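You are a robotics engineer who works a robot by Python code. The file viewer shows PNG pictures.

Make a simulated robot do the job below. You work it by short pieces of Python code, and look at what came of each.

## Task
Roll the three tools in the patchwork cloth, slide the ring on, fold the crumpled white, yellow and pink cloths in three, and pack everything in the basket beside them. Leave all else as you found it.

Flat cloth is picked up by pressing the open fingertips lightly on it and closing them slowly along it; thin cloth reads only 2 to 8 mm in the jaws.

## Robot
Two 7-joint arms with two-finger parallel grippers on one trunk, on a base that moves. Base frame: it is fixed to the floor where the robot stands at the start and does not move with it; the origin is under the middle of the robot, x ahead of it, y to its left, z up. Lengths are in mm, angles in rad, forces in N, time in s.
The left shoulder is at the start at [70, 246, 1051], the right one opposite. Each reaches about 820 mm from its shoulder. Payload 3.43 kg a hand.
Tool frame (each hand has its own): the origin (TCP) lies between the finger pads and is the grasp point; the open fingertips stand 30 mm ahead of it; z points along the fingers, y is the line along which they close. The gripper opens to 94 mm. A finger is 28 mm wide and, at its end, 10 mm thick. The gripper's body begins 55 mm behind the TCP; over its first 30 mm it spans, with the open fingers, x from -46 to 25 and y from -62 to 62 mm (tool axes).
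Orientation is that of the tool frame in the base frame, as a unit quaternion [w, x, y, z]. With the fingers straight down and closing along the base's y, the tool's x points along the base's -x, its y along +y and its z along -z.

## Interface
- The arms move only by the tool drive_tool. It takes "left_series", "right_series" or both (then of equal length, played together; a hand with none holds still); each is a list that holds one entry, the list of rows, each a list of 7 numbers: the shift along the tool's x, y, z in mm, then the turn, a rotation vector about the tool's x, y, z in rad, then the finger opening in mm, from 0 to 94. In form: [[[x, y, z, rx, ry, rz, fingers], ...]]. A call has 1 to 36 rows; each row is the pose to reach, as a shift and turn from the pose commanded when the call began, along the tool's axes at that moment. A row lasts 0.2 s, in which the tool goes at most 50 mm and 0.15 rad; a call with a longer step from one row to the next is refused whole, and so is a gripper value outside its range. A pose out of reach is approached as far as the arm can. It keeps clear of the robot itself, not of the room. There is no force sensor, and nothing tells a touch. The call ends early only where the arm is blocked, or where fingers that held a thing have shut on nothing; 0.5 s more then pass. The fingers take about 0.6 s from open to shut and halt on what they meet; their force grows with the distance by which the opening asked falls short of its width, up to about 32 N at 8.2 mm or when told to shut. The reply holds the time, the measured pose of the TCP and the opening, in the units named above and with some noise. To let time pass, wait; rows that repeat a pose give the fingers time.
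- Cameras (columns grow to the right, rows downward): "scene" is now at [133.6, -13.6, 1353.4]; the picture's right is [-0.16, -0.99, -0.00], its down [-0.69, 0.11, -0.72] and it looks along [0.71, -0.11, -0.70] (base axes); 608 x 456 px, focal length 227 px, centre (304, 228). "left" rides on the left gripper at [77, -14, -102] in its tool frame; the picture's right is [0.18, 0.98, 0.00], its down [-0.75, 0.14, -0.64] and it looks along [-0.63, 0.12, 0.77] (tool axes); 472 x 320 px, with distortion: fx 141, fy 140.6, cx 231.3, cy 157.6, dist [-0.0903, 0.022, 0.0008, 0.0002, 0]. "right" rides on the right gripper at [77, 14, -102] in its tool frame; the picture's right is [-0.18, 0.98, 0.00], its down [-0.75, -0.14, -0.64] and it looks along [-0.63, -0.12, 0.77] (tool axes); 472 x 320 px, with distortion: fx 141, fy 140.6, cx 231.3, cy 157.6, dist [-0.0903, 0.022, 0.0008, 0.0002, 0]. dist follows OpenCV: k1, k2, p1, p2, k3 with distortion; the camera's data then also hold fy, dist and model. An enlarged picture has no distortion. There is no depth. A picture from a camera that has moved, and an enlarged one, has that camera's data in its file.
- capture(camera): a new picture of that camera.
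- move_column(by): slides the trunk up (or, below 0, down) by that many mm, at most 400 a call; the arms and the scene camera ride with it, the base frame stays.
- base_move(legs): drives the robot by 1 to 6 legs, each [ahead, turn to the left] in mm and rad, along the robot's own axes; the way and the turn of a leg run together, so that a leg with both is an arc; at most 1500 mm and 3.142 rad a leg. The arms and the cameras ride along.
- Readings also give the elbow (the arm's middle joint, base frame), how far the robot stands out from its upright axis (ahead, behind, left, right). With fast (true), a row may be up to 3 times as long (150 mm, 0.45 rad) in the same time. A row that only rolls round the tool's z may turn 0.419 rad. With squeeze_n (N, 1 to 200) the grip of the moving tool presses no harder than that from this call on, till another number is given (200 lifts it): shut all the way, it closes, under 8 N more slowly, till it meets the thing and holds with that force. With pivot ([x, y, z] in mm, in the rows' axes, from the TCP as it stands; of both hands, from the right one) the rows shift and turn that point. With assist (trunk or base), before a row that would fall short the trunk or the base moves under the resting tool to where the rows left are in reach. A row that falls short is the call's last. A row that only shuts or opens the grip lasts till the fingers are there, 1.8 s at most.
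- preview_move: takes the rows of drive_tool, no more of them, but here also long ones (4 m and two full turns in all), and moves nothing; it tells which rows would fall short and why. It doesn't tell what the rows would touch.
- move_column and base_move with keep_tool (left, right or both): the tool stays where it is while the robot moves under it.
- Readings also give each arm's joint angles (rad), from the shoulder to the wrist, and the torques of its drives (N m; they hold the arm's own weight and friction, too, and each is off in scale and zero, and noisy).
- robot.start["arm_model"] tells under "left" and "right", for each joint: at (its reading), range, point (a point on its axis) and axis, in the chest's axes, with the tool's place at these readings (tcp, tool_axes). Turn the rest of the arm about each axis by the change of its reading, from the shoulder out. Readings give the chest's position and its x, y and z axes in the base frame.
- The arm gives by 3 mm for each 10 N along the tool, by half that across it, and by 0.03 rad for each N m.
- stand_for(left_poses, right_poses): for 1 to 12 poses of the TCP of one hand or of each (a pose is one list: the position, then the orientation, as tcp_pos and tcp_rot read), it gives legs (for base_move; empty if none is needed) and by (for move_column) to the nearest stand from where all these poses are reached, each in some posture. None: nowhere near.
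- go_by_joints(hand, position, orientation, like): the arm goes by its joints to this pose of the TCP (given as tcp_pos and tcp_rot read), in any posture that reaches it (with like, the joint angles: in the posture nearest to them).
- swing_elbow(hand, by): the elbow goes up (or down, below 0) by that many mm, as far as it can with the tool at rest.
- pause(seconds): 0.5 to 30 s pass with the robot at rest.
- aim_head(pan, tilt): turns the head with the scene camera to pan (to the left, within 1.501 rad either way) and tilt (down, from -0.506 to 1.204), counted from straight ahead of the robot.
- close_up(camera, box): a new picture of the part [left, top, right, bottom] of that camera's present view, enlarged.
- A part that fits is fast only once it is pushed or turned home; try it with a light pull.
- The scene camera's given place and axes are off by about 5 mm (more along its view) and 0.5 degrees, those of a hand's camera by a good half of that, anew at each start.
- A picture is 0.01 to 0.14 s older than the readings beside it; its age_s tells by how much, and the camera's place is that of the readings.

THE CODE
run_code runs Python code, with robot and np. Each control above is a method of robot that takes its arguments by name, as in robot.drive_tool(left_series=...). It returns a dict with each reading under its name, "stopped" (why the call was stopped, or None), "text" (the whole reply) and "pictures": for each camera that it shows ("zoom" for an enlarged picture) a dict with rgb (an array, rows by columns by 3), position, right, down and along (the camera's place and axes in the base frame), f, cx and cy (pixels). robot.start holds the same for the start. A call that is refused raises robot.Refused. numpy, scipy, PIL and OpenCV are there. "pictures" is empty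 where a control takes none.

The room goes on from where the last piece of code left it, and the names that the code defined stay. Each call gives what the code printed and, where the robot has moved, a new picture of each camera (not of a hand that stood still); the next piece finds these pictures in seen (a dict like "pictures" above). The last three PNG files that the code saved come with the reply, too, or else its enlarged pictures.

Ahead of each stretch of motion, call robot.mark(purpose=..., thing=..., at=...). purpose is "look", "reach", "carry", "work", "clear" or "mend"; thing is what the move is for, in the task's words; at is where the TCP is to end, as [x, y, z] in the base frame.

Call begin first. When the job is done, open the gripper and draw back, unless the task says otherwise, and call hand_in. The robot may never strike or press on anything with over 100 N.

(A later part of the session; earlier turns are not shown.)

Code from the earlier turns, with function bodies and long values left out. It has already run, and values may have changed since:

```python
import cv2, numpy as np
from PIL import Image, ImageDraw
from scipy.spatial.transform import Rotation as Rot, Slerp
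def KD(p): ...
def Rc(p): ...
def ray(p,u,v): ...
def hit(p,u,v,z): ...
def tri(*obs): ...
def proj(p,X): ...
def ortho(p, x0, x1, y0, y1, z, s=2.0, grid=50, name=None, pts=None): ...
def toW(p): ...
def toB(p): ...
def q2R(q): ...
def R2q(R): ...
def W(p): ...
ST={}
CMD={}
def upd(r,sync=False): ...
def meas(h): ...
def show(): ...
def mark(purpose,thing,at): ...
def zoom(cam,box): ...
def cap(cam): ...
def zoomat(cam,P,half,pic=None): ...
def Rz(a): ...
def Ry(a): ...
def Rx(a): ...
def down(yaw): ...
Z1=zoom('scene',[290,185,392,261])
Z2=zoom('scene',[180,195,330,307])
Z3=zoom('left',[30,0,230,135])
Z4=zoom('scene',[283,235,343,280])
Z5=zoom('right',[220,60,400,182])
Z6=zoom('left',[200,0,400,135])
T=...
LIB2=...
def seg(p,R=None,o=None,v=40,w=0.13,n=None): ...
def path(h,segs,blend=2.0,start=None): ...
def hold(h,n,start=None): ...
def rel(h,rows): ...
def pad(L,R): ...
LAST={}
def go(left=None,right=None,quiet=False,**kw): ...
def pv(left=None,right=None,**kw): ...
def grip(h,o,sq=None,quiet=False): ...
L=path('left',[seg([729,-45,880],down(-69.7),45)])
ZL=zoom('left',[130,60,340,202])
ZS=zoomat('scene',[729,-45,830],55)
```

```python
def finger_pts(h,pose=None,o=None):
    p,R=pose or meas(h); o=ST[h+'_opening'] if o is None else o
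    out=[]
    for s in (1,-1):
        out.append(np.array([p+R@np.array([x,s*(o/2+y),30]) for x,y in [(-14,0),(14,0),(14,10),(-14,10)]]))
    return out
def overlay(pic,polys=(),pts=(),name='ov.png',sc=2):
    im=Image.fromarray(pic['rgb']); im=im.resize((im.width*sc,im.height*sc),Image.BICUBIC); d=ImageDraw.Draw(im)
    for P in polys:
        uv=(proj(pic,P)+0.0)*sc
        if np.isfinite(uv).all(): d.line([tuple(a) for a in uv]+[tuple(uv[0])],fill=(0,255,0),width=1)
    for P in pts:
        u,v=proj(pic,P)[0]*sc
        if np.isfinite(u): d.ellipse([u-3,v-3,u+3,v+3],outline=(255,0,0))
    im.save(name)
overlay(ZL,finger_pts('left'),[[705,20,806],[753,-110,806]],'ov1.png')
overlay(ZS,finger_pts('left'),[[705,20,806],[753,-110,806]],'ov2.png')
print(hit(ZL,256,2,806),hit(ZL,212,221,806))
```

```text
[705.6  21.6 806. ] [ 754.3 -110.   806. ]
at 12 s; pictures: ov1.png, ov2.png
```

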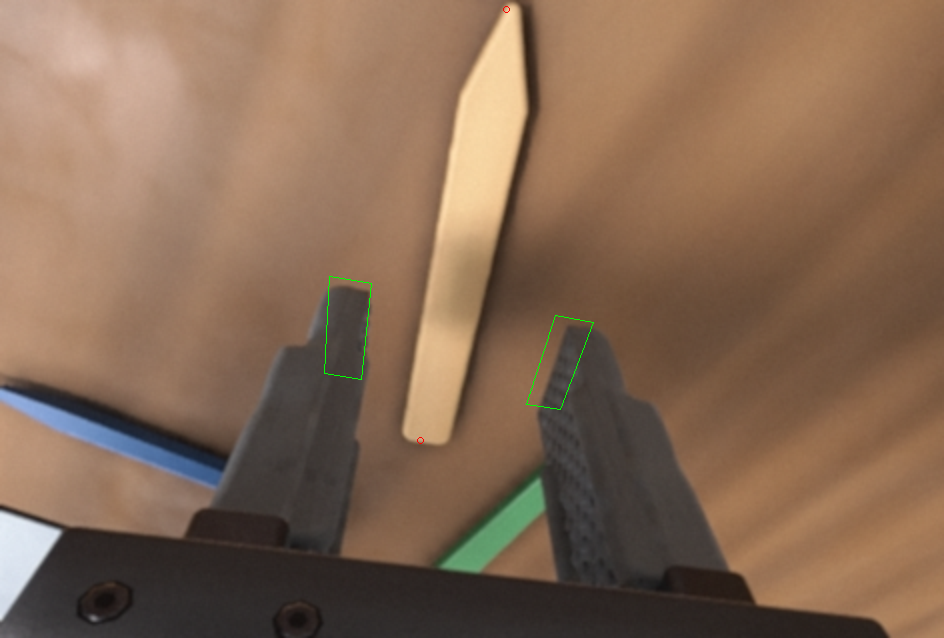

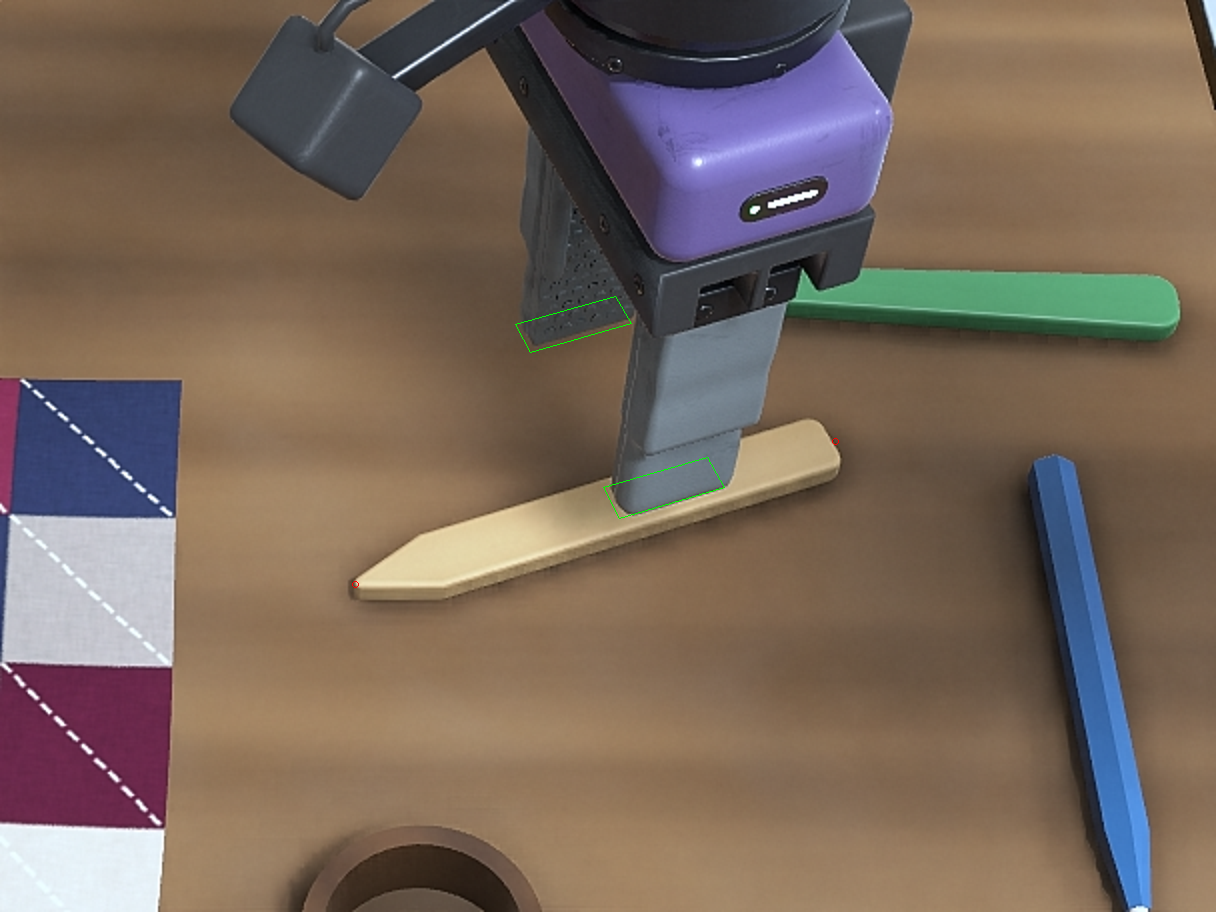

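```python
mark('reach','wooden tool',[729.5,-45,830])
t0=np.array(ST['left_joint torques'])
go(left=path('left',[seg([729.5,-45,838],o=36,v=25),seg([729.5,-45,830],v=5)],blend=1.5))
print(t0,np.array(ST['left_joint torques']))
ZL=zoom('left',[170,90,300,178])
```

```text
NOTE ["left joints allow a turn about the tool's z of: [3.491, -0.873]"]
t 13.4 stopped None base [212.7  24.4] 0.3 chest z 1051.0
left [729.7 -45.3 830. ] err [ 0.2 -0.3  0. ] aerr 0.006 open 35.9 q [2.06, -0.24, 0.75, 1.17, -0.29, -1.26, 0.06] elb [ 532.  185. 1162.]
right [ 570.7 -195.6  982.6] err [0. 0. 0.] aerr 0.000 open 94.0 q [2.65, 1.08, 0.85, 2.28, -0.48, -1.83, 1.58] elb [ 372. -465. 1179.]
[16.   4.8  5.2 -6.2 -0.1 -0.2  0.1] [16.5  4.2  4.5 -5.6 -0.1  0.1  0.1]
at 13 s; pictures: scene, left, 036_zoom.png
```

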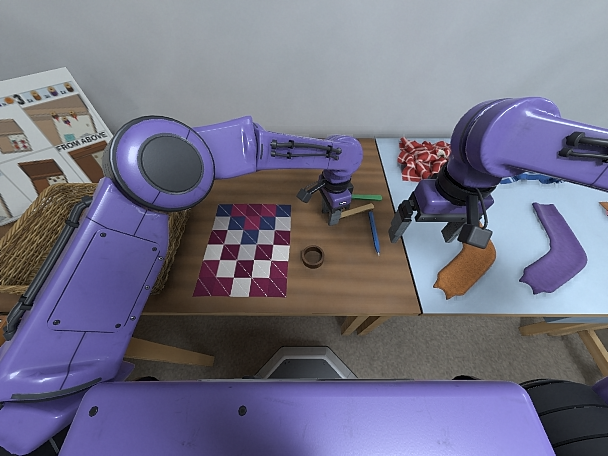

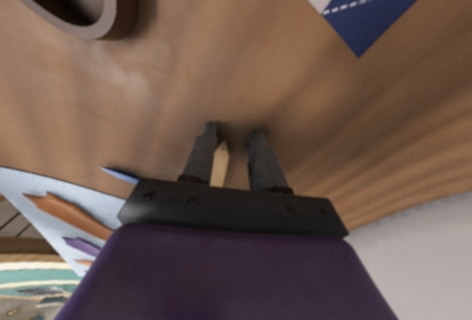

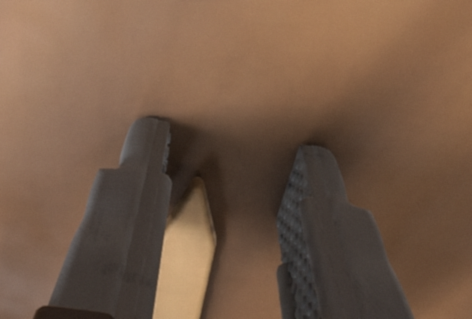

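```python
ZS=zoom('scene',[290,175,400,257])
overlay(ZS,finger_pts('left'),[[705,20,806],[753,-110,806],[809,-75,807],[801,-211,807],[603,-166,806],[745,-167,810]],'ov2.png')
```

```text
at 13 s; pictures: ov2.png
```

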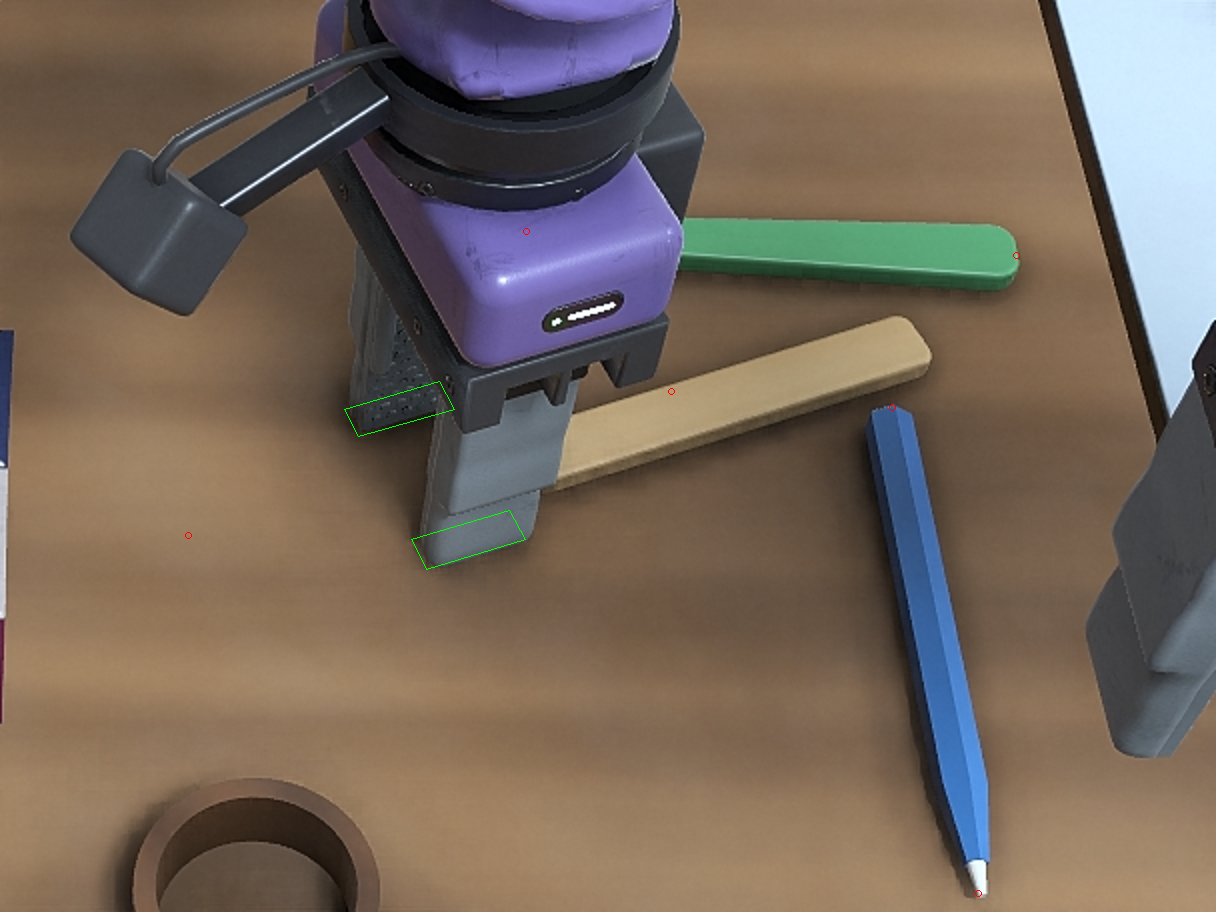

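```python
e=hit(ZS,921/2,335/2,806); a=hit(ZS,580/2,411/2,806); b=hit(ZS,895/2,318/2,806); t=hit(ZL,199,178,806)
print(e,t,np.linalg.norm(e-t),np.degrees(np.arctan2(*(a-b)[[1,0]])))
d=(t-e)/np.linalg.norm(t-e); c=e+d*68; print(c,np.degrees(np.arctan2(d[1],d[0])))
mark('mend','wooden tool',[c[0],c[1],830])
go(left=path('left',[seg([728,-55,843],v=20),seg([c[0]-3,c[1]+8,843],v=30),seg([c[0],c[1],831],v=12)],blend=1.5))
ZL=zoom('left',[170,70,300,158])
```

```text
[ 773.2 -180.2  806. ] [723.9 -48.7 806. ] 140.3785893275697 110.20881639314939
[ 749.3 -116.5  806. ] 110.54175463199981
NOTE ["left joints allow a turn about the tool's z of: [3.316, -2.269]"]
t 15.9 stopped None base [212.7  24.4] 0.3 chest z 1051.4
left [ 749.5 -116.5  830.9] err [ 0.2  0.  -0.1] aerr 0.003 open 36.0 q [1.61, -0.37, 1.32, 0.63, -0.8, -1.74, 0.29] elb [ 539.  143. 1055.]
right [ 570.7 -195.7  982.6] err [ 0.  -0.1  0. ] aerr 0.000 open 94.0 q [2.65, 1.08, 0.85, 2.28, -0.48, -1.83, 1.58] elb [ 372. -465. 1179.]
at 16 s; pictures: scene, left, 040_zoom.png
```

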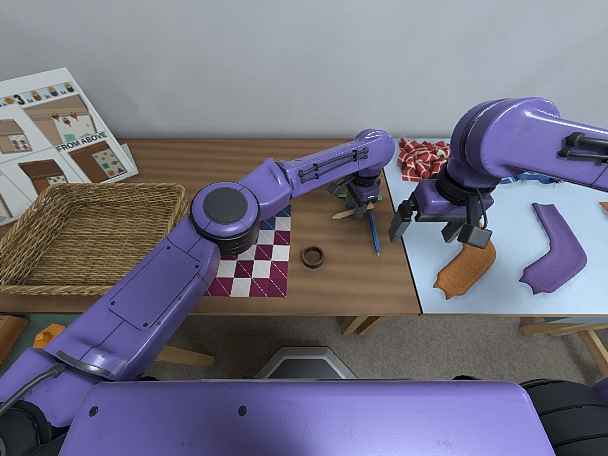

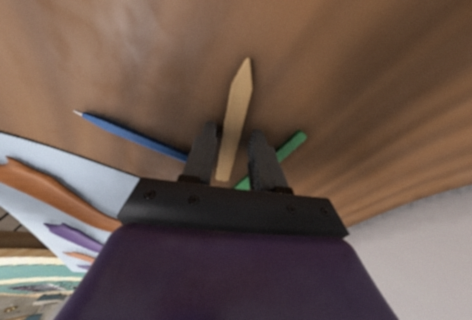

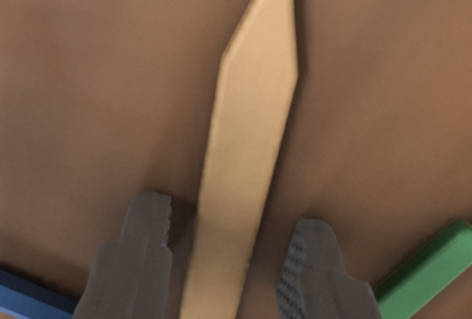

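```python
B_sc=W(seen['scene']); ZB=zoom('scene',[0,165,200,315])
mark('reach','wooden tool',CMD['left'][0])
grip('left',0,sq=15)
mark('carry','wooden tool',[690,178,833])
L=path('left',[seg(CMD['left'][0]+[-3,5,45],v=25),seg([690,178,870],down(-90),v=45),seg([690,178,840],v=18),seg([690,178,832.5],v=7)])
R=hold('right',4)+path('right',[seg([770,-150,915],down(75),40,w=0.14),seg([806,-143,870],down(86.6),38,v=25)])
print(len(L),len(R))
go(left=L,right=R)
ZR=zoom('right',[130,40,340,182])
ZS=zoomat('scene',[690,180,810],55)
```

```text
NOTE ["left joints allow a turn about the tool's z of: [3.316, -2.269]"]
t 17.9 stopped None base [212.7  24.4] 0.3 chest z 1051.4
left [ 749.3 -116.3  830.5] err [-0.1  0.2 -0.5] aerr 0.003 open 17.2 q [1.61, -0.37, 1.32, 0.63, -0.79, -1.74, 0.29] elb [ 539.  143. 1055.]
right [ 570.7 -195.6  982.6] err [0. 0. 0.] aerr 0.000 open 94.0 q [2.65, 1.08, 0.85, 2.28, -0.48, -1.83, 1.58] elb [ 372. -465. 1179.]
14 18
NOTE ["left joints allow a turn about the tool's z of: [3.491, -4.189]", "right joints allow a turn about the tool's z of: [4.189, -2.967]"]
t 22.1 stopped None base [212.7  24.4] 0.3 chest z 1050.3
left [690.3 178.3 832.6] err [0.3 0.3 0.1] aerr 0.003 open 17.2 q [1.69, 0.77, 1.36, 1.85, -1.01, -1.71, 0.02] elb [ 504.  454. 1070.]
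right [ 805.6 -143.2  869.7] err [-0.4 -0.2 -0.3] aerr 0.003 open 37.2 q [1.8, 0.54, 1.25, 1.32, -0.8, -1.72, -0.26] elb [ 539. -344. 1101.]
at 22 s; pictures: scene, right, left, 042_zoom.png, 045_zoom.png, 047_zoom.png
```

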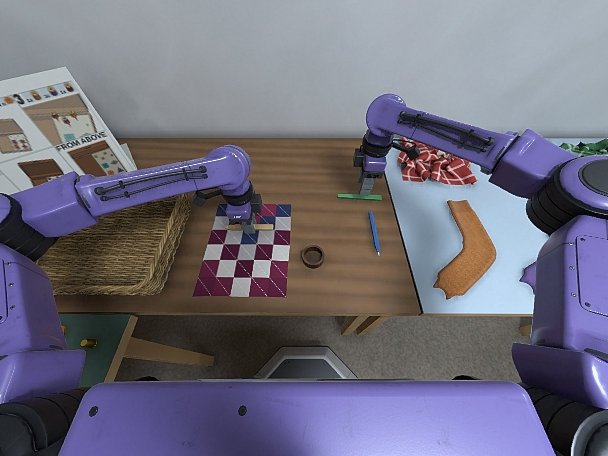

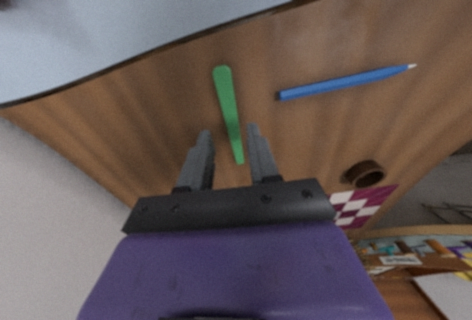

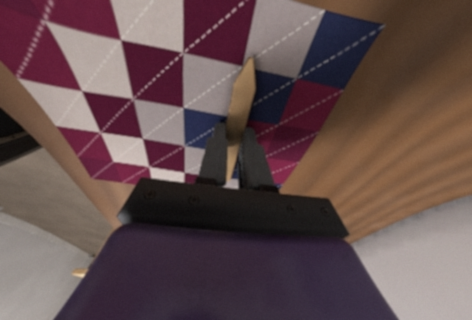

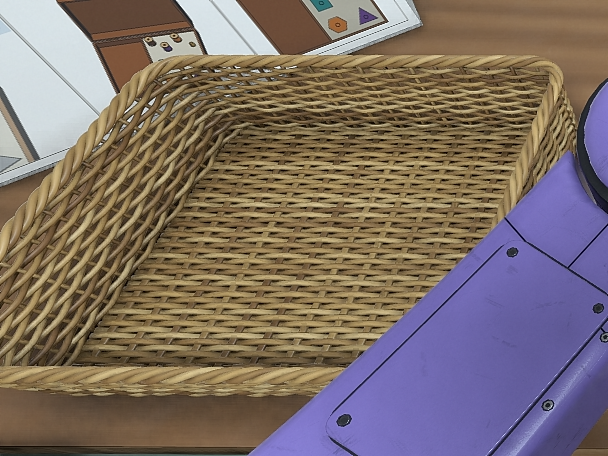

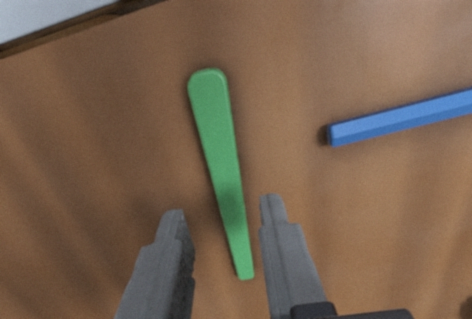

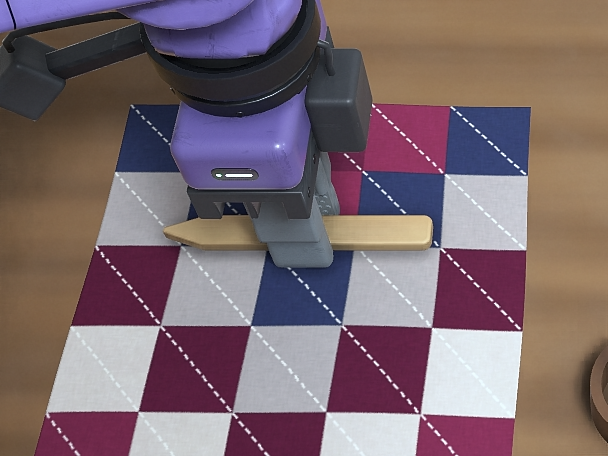

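```python
a=hit(ZR,207,70,807); b=hit(ZR,245,279,807); print(a,b,(a+b)/2,np.degrees(np.arctan2(*(b-a)[[1,0]])))
mark('clear','wooden tool',[760,325,950])
L=path('left',[seg(None,o=30,n=2),seg(None,n=1.0),seg([690,180,880],v=25),seg([760,325,950],o=40)],blend=1.5)
R=hold('right',3)+path('right',[seg([805.5,-143,840],v=15),seg([805.5,-143,830.5],v=6)],blend=1.5)
go(left=L,right=R)
ZR=zoom('right',[130,40,340,182])
```

```text
[ 800.7 -205.1  807. ] [810.6 -69.8 807. ] [ 805.7 -137.5  807. ] 85.85401817388187
NOTE ["left joints allow a turn about the tool's z of: [3.142, -4.538]", "right joints allow a turn about the tool's z of: [4.189, -2.967]"]
t 25.9 stopped None base [212.7  24.4] 0.3 chest z 1051.3
left [759.9 325.6 950.3] err [-0.1  0.6  0.3] aerr 0.003 open 39.1 q [1.86, 0.92, 1.42, 1.52, -0.71, -2.05, -0.29] elb [ 467.  487. 1104.]
right [ 805.6 -143.1  830.2] err [ 0.1 -0.1 -0.3] aerr 0.002 open 37.2 q [1.74, 0.53, 1.22, 1.31, -0.88, -1.62, -0.29] elb [ 543. -342. 1086.]
at 26 s; pictures: scene, right, left, 050_zoom.png
```

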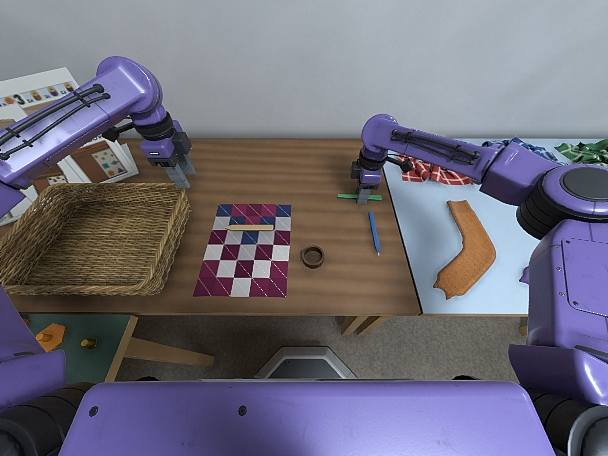

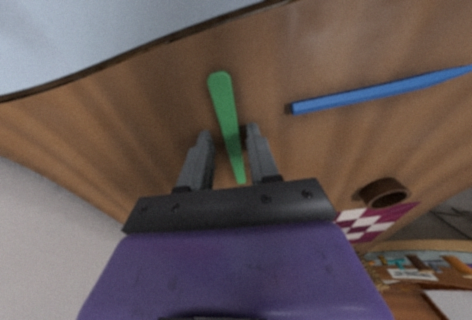

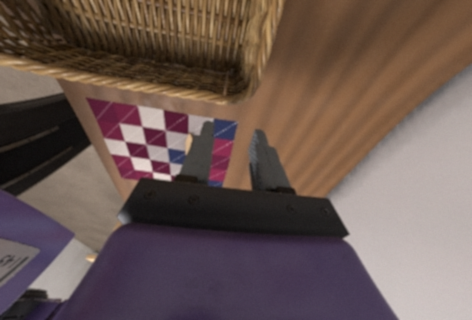

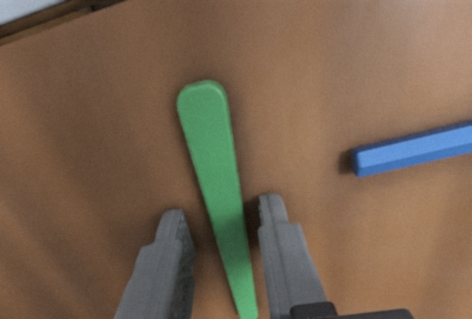

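```python
C_sc=W(seen['scene']); ZB=zoom('scene',[0,165,200,315])
ZS=zoomat('scene',[690,180,810],51)
mark('reach','green tool',CMD['right'][0])
grip('right',0,sq=12)
mark('carry','green tool',[690,176,840])
R=path('right',[seg(CMD['right'][0]+[-3,5,45],v=25),seg([690,176,875],down(90),v=45),seg([690,176,848],v=18),seg([690,176,840],v=6)])
go(right=R)
ZR=zoom('right',[130,40,340,182])
ZS2=zoomat('scene',[690,180,810],51)
```

```text
NOTE ["right joints allow a turn about the tool's z of: [4.189, -2.967]"]
t 28.1 stopped None base [212.7  24.4] 0.3 chest z 1051.3
left [759.9 325.3 949.9] err [-0.1  0.3 -0.1] aerr 0.002 open 39.1 q [1.86, 0.92, 1.42, 1.53, -0.71, -2.04, -0.29] elb [ 467.  487. 1104.]
right [ 805.4 -142.7  830.3] err [-0.1  0.3 -0.2] aerr 0.002 open 16.1 q [1.74, 0.53, 1.22, 1.31, -0.87, -1.62, -0.29] elb [ 543. -342. 1086.]
NOTE ["right joints allow a turn about the tool's z of: [2.269, -3.316]"]
t 31.6 stopped None base [212.7  24.4] 0.3 chest z 1051.0
left [759.8 325.5 949.9] err [-0.2  0.5 -0.1] aerr 0.003 open 39.1 q [1.86, 0.92, 1.42, 1.52, -0.71, -2.05, -0.29] elb [ 467.  487. 1104.]
right [690.6 176.1 840.2] err [0.6 0.1 0.2] aerr 0.003 open 16.1 q [1.75, -0.23, 1.26, 1.05, -0.76, -1.62, 0.14] elb [ 552. -125. 1090.]
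at 32 s; pictures: scene, right, 054_zoom.png, 057_zoom.png, 059_zoom.png
```

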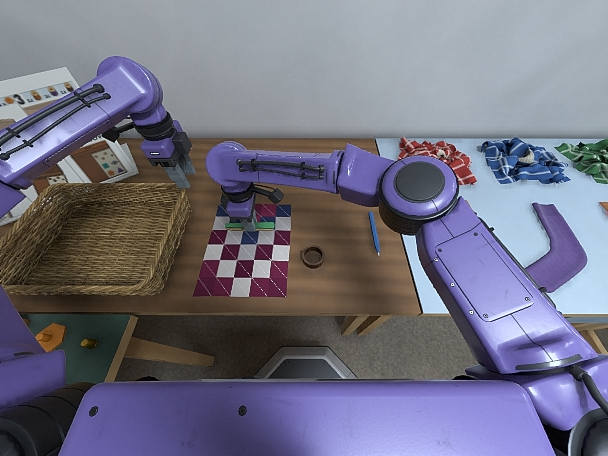

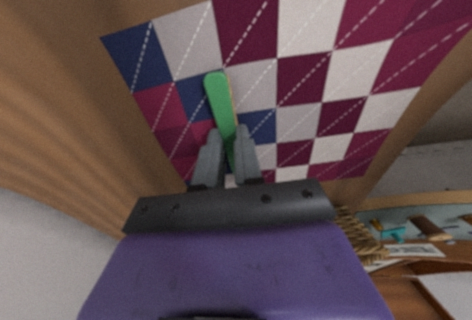

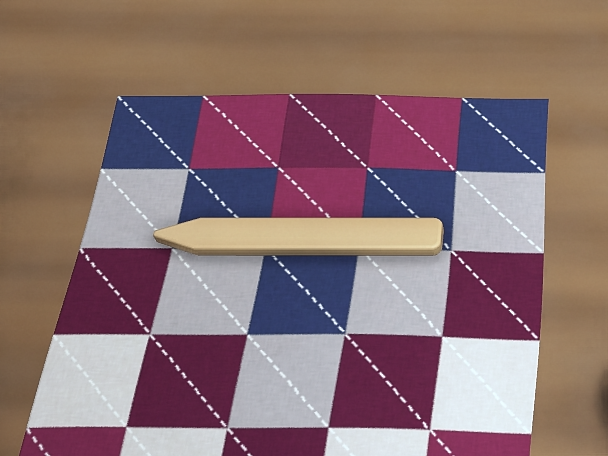

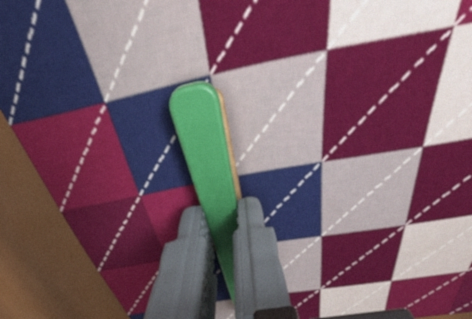

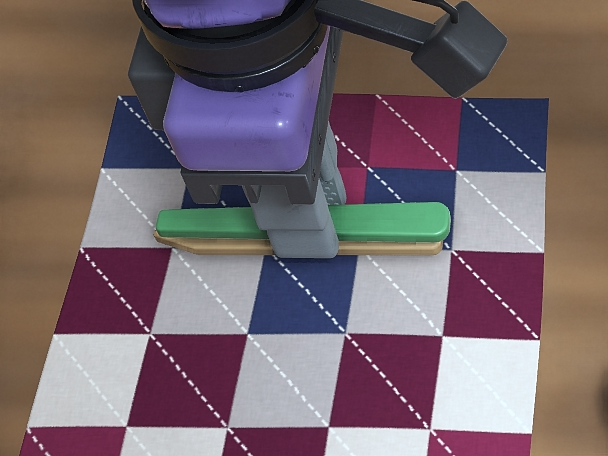

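```python
mark('reach','blue pencil',[675,-165,862])
R=path('right',[seg([690,176,838.7],n=1),seg(None,o=28,n=2),seg(None,n=1.0),seg([690,174,880],v=25),seg([675,-165,885],down(0),34,v=45,w=0.14),seg([675,-165,860],v=15)],blend=1.5)
go(right=R)
ZR=zoom('right',[130,40,340,182])
ZS2=zoomat('scene',[690,180,810],51)
```

```text
NOTE ["right joints allow a turn about the tool's z of: [2.967, -4.712]"]
t 36.5 stopped None base [212.7  24.4] 0.3 chest z 1050.4
left [759.8 325.3 950. ] err [-0.2  0.3  0. ] aerr 0.002 open 39.1 q [1.87, 0.92, 1.42, 1.52, -0.71, -2.05, -0.29] elb [ 467.  487. 1104.]
right [ 674.9 -164.9  859.9] err [-0.1  0.1 -0.1] aerr 0.004 open 32.7 q [2.27, 0.73, 0.76, 1.96, -0.81, -1.34, 1.32] elb [ 471. -398. 1181.]
at 37 s; pictures: scene, right, 062_zoom.png, 064_zoom.png
```

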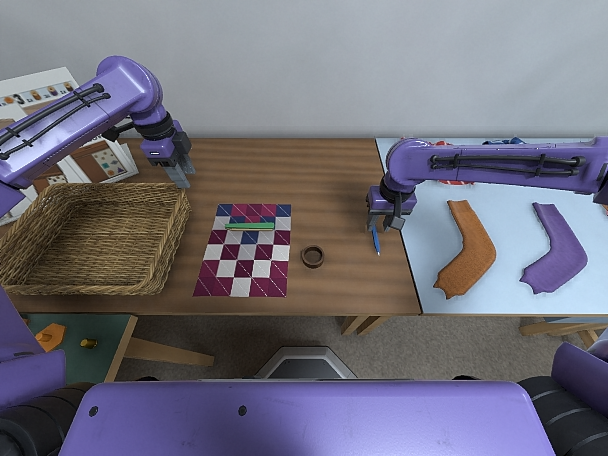

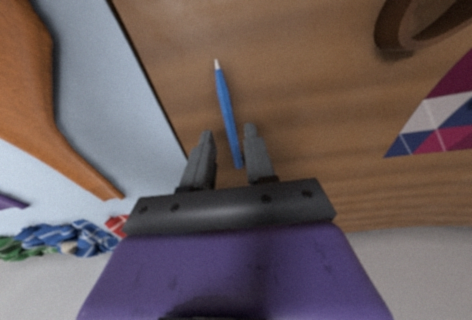

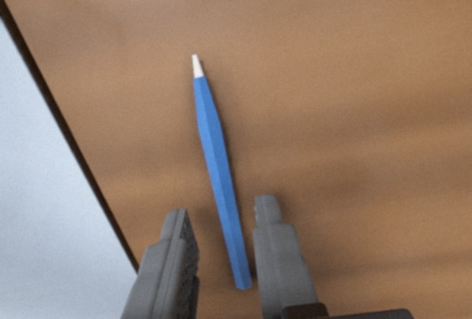

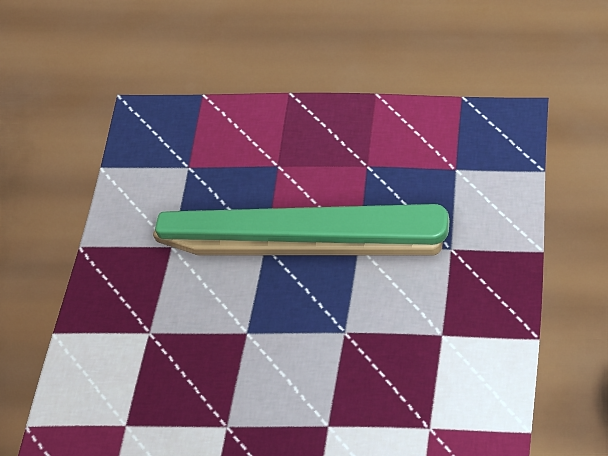

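```python
a=hit(ZR,195,55,806); b=hit(ZR,244,288,808); print(a,b)
print('stack far edge',hit(ZS2,300,207,815),'near',hit(ZS2,300,255,802), 'cloth far', hit(ZS2,330,94,801))
mark('reach','blue pencil',[675,-166,830.5])
go(right=path('right',[seg([675,-166,838],v=14),seg([675,-166,830.5],v=6)],blend=1.5),quiet=True)
grip('right',0,sq=12)
if 8<ST['right_opening']<16:
    mark('carry','blue pencil',[721,180,832.5])
    R=path('right',[seg([677,-160,875],v=25),seg([721,180,880],down(90),v=45,w=0.14),seg([721,180,842],v=18),seg([721,180,832.7],v=6)])
    go(right=R)
    ZR=zoom('right',[130,40,340,182])
    ZS2=zoomat('scene',[690,180,810],51)
```

```text
[ 605.9 -165.3  806. ] [ 747.3 -165.5  808. ]
stack far edge [697.9 182.2 815. ] near [679.2 182.2 802. ] cloth far [779.1 181.  801. ]
NOTE ["right joints allow a turn about the tool's z of: [2.967, -4.538]"]
NOTE ["right joints allow a turn about the tool's z of: [2.967, -4.538]"]
t 39.6 stopped None base [212.7  24.4] 0.3 chest z 1050.4
left [759.8 325.2 949.9] err [-0.2  0.2 -0.1] aerr 0.002 open 39.1 q [1.87, 0.92, 1.42, 1.52, -0.71, -2.05, -0.29] elb [ 467.  487. 1104.]
right [ 675.1 -166.   830.1] err [ 0.1  0.  -0.4] aerr 0.001 open 11.5 q [2.21, 0.71, 0.73, 1.96, -0.88, -1.26, 1.31] elb [ 480. -394. 1172.]
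NOTE ["right joints allow a turn about the tool's z of: [2.094, -3.142]"]
t 43.8 stopped None base [212.7  24.4] 0.3 chest z 1050.5
left [759.9 325.4 949.8] err [-0.1  0.4 -0.2] aerr 0.002 open 39.1 q [1.86, 0.92, 1.42, 1.52, -0.71, -2.05, -0.29] elb [ 467.  487. 1104.]
right [721.4 180.5 832.5] err [ 0.4  0.5 -0.2] aerr 0.004 open 11.5 q [1.69, -0.32, 1.25, 0.82, -0.74, -1.67, 0.03] elb [ 546. -101. 1072.]
at 44 s; pictures: scene, right, 069_zoom.png, 071_zoom.png
```

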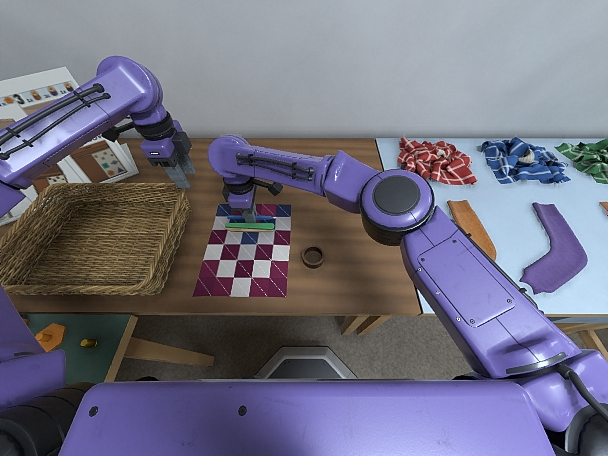

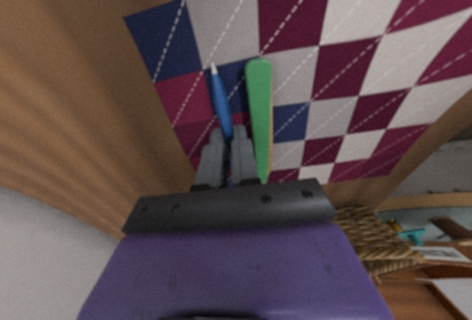

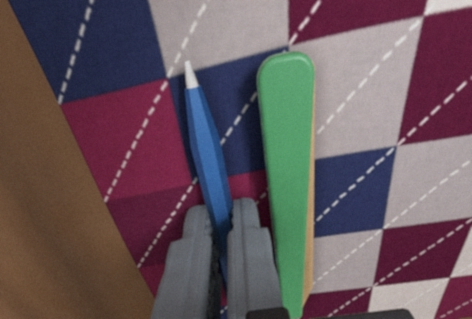

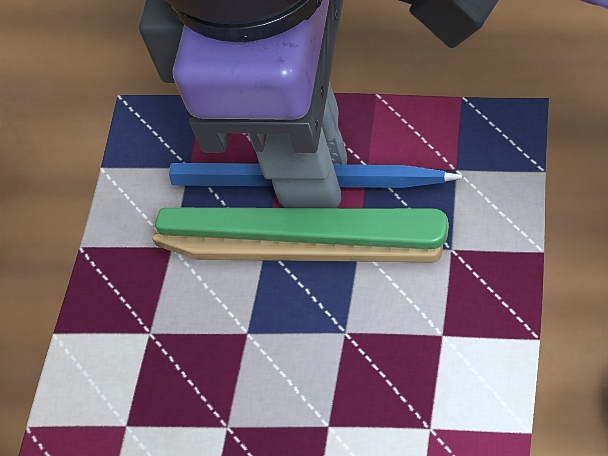

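```python
mark('reach','patchwork cloth',[771,115,840])
R=path('right',[seg([722.5,180,832],o=18,n=2),seg(None,n=1.2),seg([723,180,872],v=20),seg([771,113,868],o=32,v=30),seg([771,113,840],v=14)],blend=1.5)
L=path('left',[seg([771,247,900],o=32,v=25),seg([771,247,840],v=16)],blend=1.5)
L=hold('left',len(R)-len(L)+2)+L
go(left=L,right=R)
ZR=zoom('right',[150,60,320,175]);ZL=zoom('left',[150,60,320,175])
ZS2=zoomat('scene',[740,180,810],55)
```

```text
NOTE ["left joints allow a turn about the tool's z of: [2.967, -4.538]", "right joints allow a turn about the tool's z of: [3.316, -2.967]"]
t 47.0 stopped None base [212.7  24.4] 0.3 chest z 1052.0
left [771.2 247.3 840.2] err [0.2 0.3 0.2] aerr 0.003 open 33.1 q [1.64, 0.76, 1.42, 1.52, -0.97, -1.77, -0.27] elb [ 507.  452. 1062.]
right [771.6 113.1 839.8] err [ 0.6  0.1 -0.2] aerr 0.004 open 30.8 q [1.68, -0.16, 1.27, 0.84, -0.76, -1.69, -0.08] elb [ 560. -145. 1075.]
at 47 s; pictures: scene, right, left, 074_zoom.png, 075_zoom.png, 077_zoom.png
```

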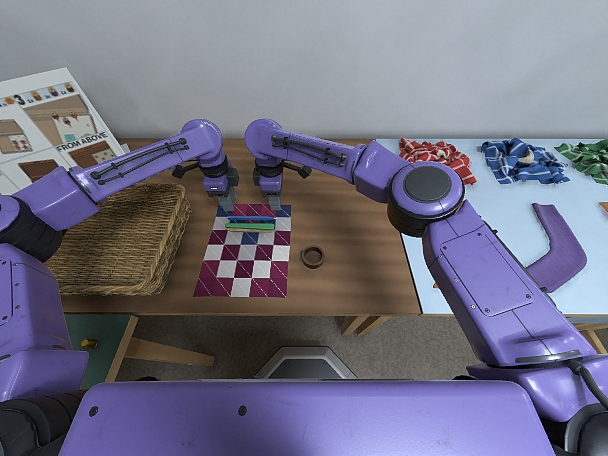

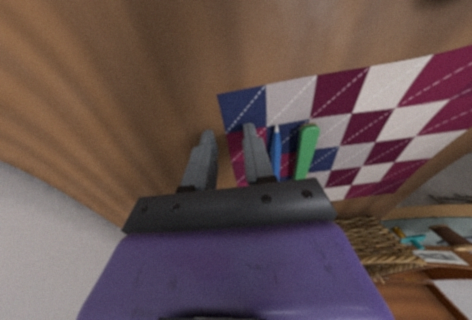

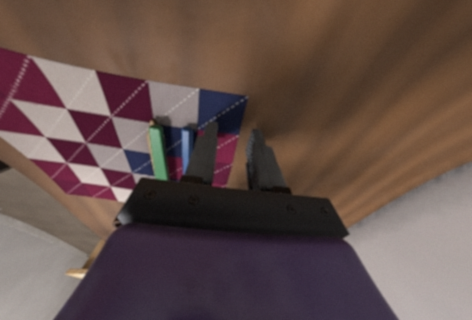

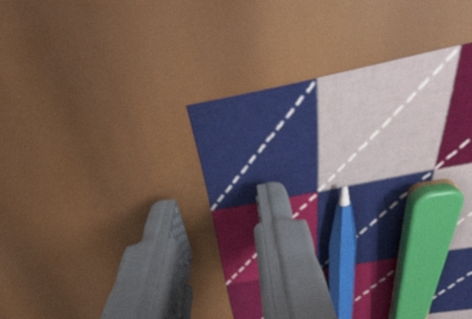

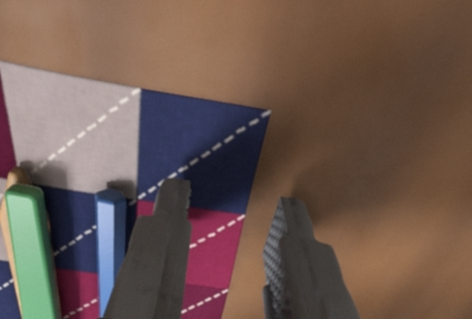

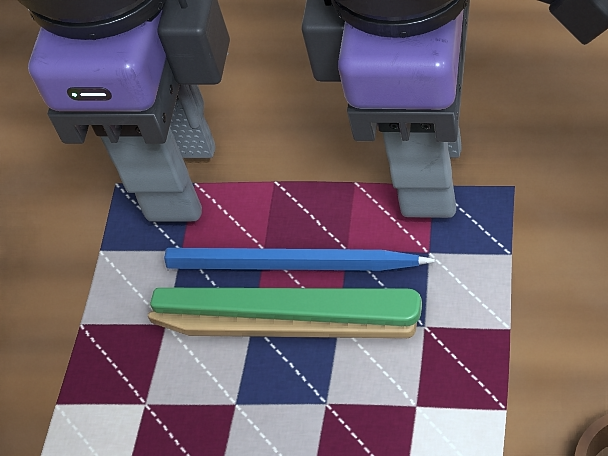

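```python
print(tri((ZR,187,105),(ZS2,515,186)),tri((ZL,271,110),(ZS2,116,183)))
tq={h:np.array(ST[h+'_joint torques']) for h in ('left','right')}
mark('reach','patchwork cloth',[770,113,828.5])
go(left=path('left',[seg([770,247,828.5],v=5)],blend=1.5),right=path('right',[seg([770,113,828.5],v=5)],blend=1.5))
for h in tq: print(h,np.array(ST[h+'_joint torques'])-tq[h])
ZR=zoom('right',[180,85,290,160]);ZL=zoom('left',[180,85,290,160])
```

```text
(array([778. ,  69.6, 801. ]), array([1.6, 1.6])) (array([779.2, 289.7, 801.1]), array([1.5, 1.5]))
NOTE ["left joints allow a turn about the tool's z of: [2.793, -4.538]", "right joints allow a turn about the tool's z of: [3.316, -2.967]"]
t 48.2 stopped None base [212.7  24.4] 0.3 chest z 1052.2
left [769.7 247.2 831. ] err [-0.3  0.2  2.5] aerr 0.003 open 33.0 q [1.62, 0.76, 1.42, 1.52, -0.99, -1.75, -0.28] elb [ 507.  452. 1059.]
right [770.2 113.1 830.3] err [0.2 0.1 1.8] aerr 0.003 open 30.8 q [1.67, -0.16, 1.26, 0.85, -0.77, -1.67, -0.09] elb [ 561. -144. 1071.]
left [-1.8  0.5 -1.9  0.3  0.2  0.1  0. ]
right [-1.7 -0.2 -0.8  0.2  0.1  0.  -0.1]
at 48 s; pictures: scene, right, left, 080_zoom.png, 081_zoom.png
```

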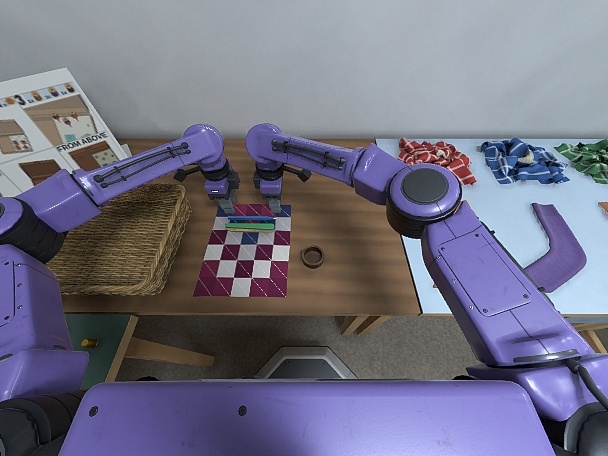

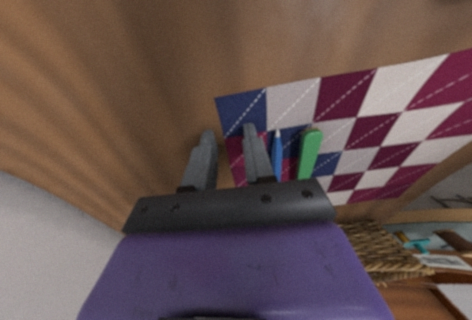

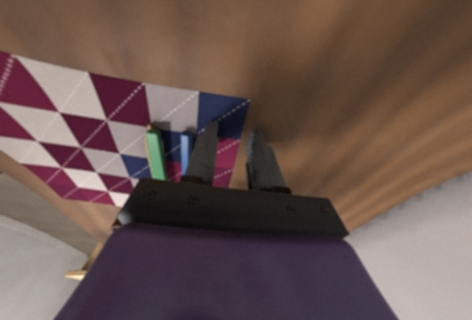

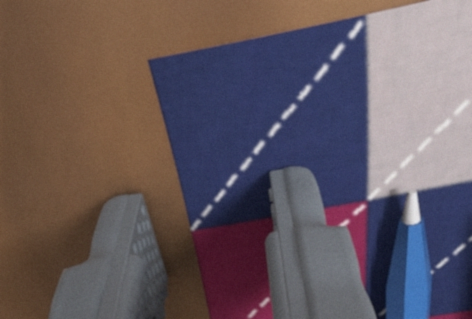

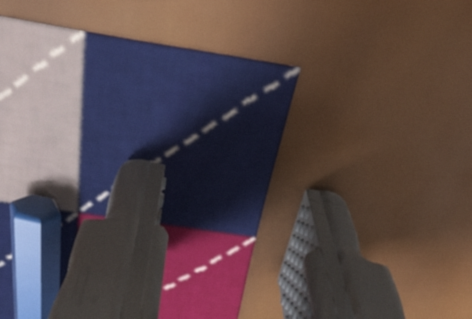

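```python
mark('work','patchwork cloth',[764,113,829])
go(left=path('left',[seg([764,247,829.6],o=0,n=6),seg(None,n=2)],blend=1),right=path('right',[seg([764,113,829],o=0,n=6),seg(None,n=2)],blend=1),squeeze_n=20)
ZR=zoom('right',[180,85,290,160]);ZL=zoom('left',[180,85,290,160])
ZS2=zoomat('scene',[740,180,810],55)
```

```text
NOTE ["left joints allow a turn about the tool's z of: [2.967, -4.538]", "right joints allow a turn about the tool's z of: [3.316, -3.142]"]
t 50.7 stopped None base [212.7  24.4] 0.3 chest z 1052.0
left [764.1 246.7 831.1] err [ 0.1 -0.3  1.5] aerr 0.004 open 1.8 q [1.63, 0.78, 1.41, 1.55, -0.99, -1.74, -0.27] elb [ 503.  456. 1060.]
right [764.3 113.6 830.3] err [0.3 0.6 1.3] aerr 0.003 open 1.8 q [1.68, -0.14, 1.25, 0.89, -0.77, -1.66, -0.08] elb [ 562. -149. 1074.]
at 51 s; pictures: scene, right, left, 084_zoom.png, 085_zoom.png, 087_zoom.png
```

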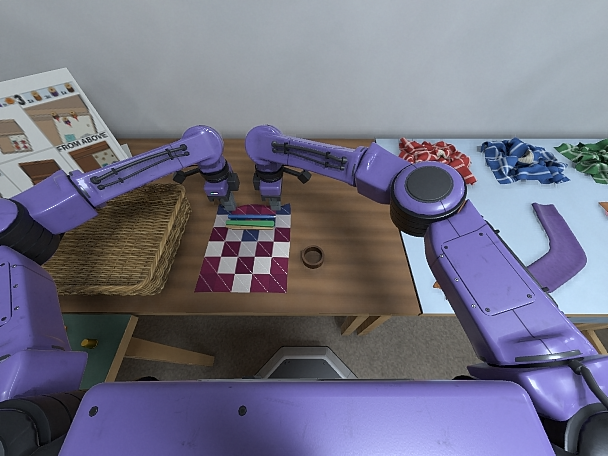

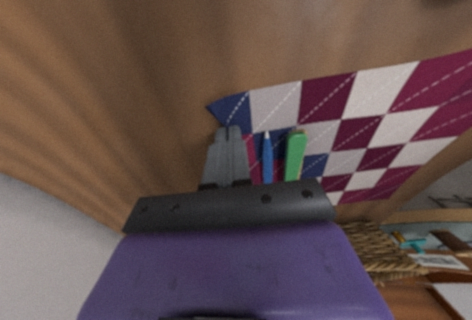

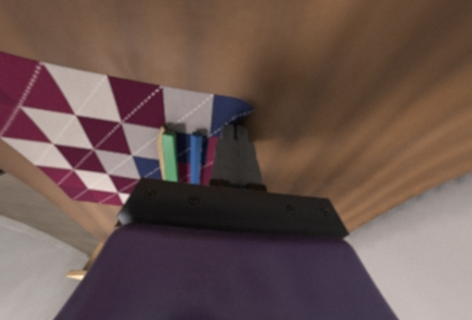

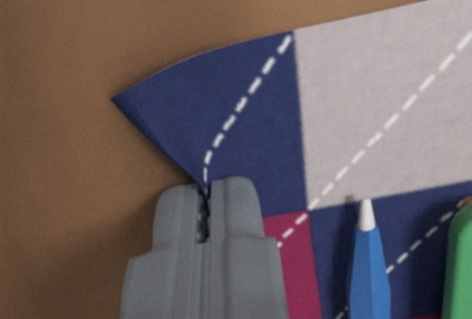

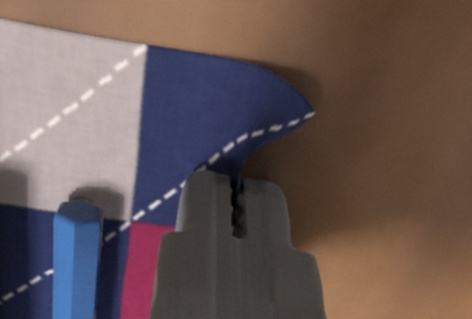

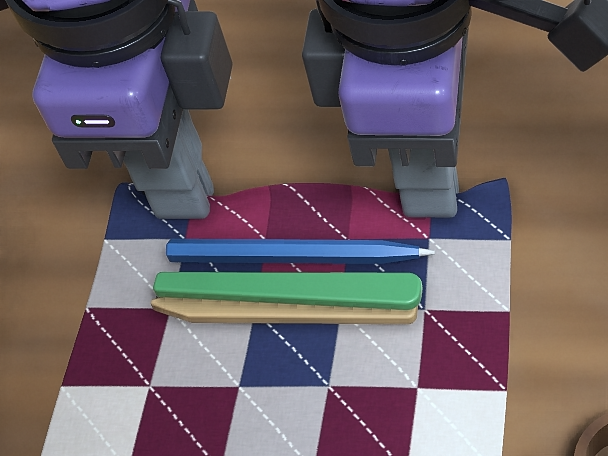

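```python
YAW={'left':-90,'right':90}
def Rphi(h,phi): return Ry(-phi)@down(YAW[h])
def tipseg(p,R,o=None,d=30,**k): return seg(np.array(p,float)-d*R[:,2],R,o,**k)
arc=[(758,822,4),(741,842,12),(717,850,22),(696,841,32),(683,824,40)]
rows={h:path(h,[tipseg([u,v,z],Rphi(h,ph),v=13) for u,z,ph in arc],blend=1.5) for h,v in (('left',247),('right',113))}
pv(**rows)
mark('work','patchwork cloth',rows['right'][-1][0])
go(**rows)
ZR=zoom('right',[160,65,310,167]);ZL=zoom('left',[160,65,310,167])
ZS2=zoomat('scene',[700,180,810],55)
```

```text
every row is in reach
NOTE ["left joints allow a turn about the tool's z of: [4.538, -2.793]", "right joints allow a turn about the tool's z of: [2.094, -3.84]"]
t 53.9 stopped None base [212.7  24.4] 0.3 chest z 1051.3
left [663.4 246.7 846.7] err [-0.3 -0.3 -0.3] aerr 0.003 open 1.8 q [1.6, 1.27, 1.31, 2.45, -2.02, -1.44, 0.21] elb [ 389.  541. 1048.]
right [664.3 113.4 847.1] err [0.6 0.4 0.1] aerr 0.004 open 1.8 q [2.1, -0.1, 1.03, 1.83, -1.52, -1.33, 0.86] elb [ 534. -164. 1183.]
at 54 s; pictures: scene, right, left, 091_zoom.png, 092_zoom.png, 094_zoom.png
```

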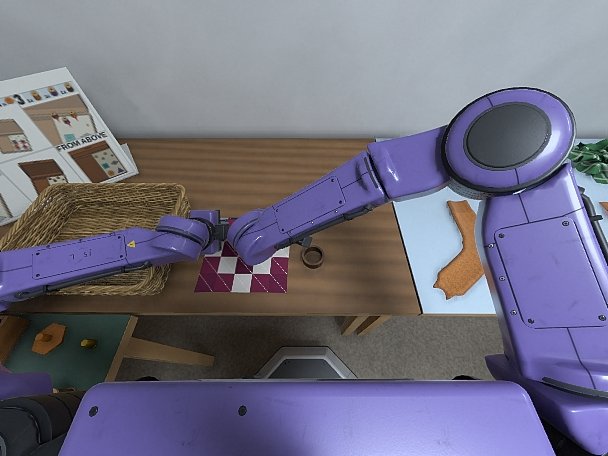

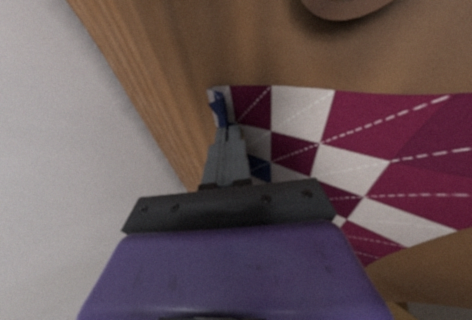

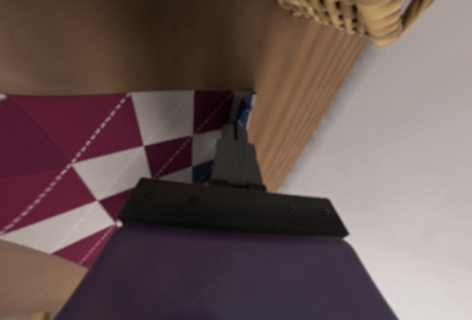

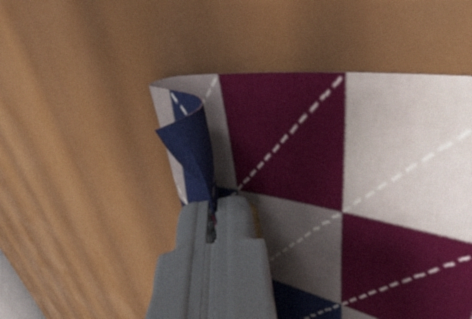

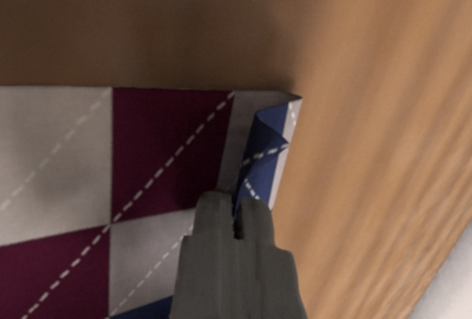

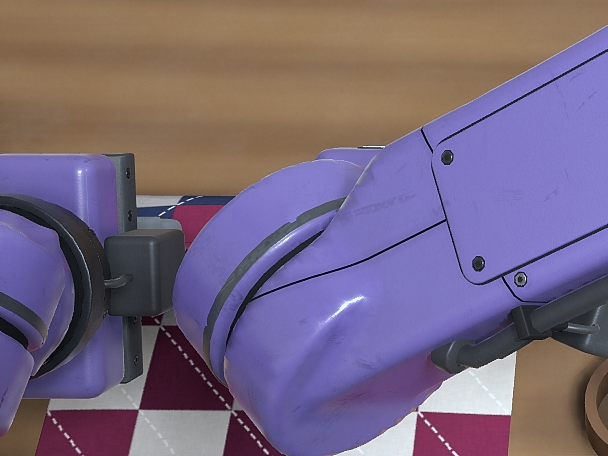

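```python
arc=[(672,821,32),(662,811,20)]
rows={h:path(h,[tipseg([u,v,z],Rphi(h,ph),v=8) for u,z,ph in arc],blend=1.5) for h,v in (('left',247),('right',113))}
mark('work','patchwork cloth',rows['right'][-1][0])
go(**rows)
ZR=zoom('right',[160,65,310,167]);ZL=zoom('left',[160,65,310,167])
ZS2=zoomat('scene',[700,180,810],55)
```

```text
NOTE ["left joints allow a turn about the tool's z of: [2.967, -2.967]", "right joints allow a turn about the tool's z of: [2.618, -3.665]"]
t 55.8 stopped None base [212.7  24.4] 0.3 chest z 1051.0
left [651.8 247.1 838.9] err [ 0.1  0.1 -0.3] aerr 0.005 open 1.8 q [1.65, 1.19, 1.38, 2.3, -1.48, -1.57, 0.06] elb [ 411.  531. 1056.]
right [651.8 113.  839.4] err [ 0.1 -0.   0.2] aerr 0.006 open 1.8 q [1.99, -0.0, 1.13, 1.72, -1.18, -1.33, 0.51] elb [ 550. -191. 1157.]
at 56 s; pictures: scene, right, left, 097_zoom.png, 098_zoom.png, 100_zoom.png
```

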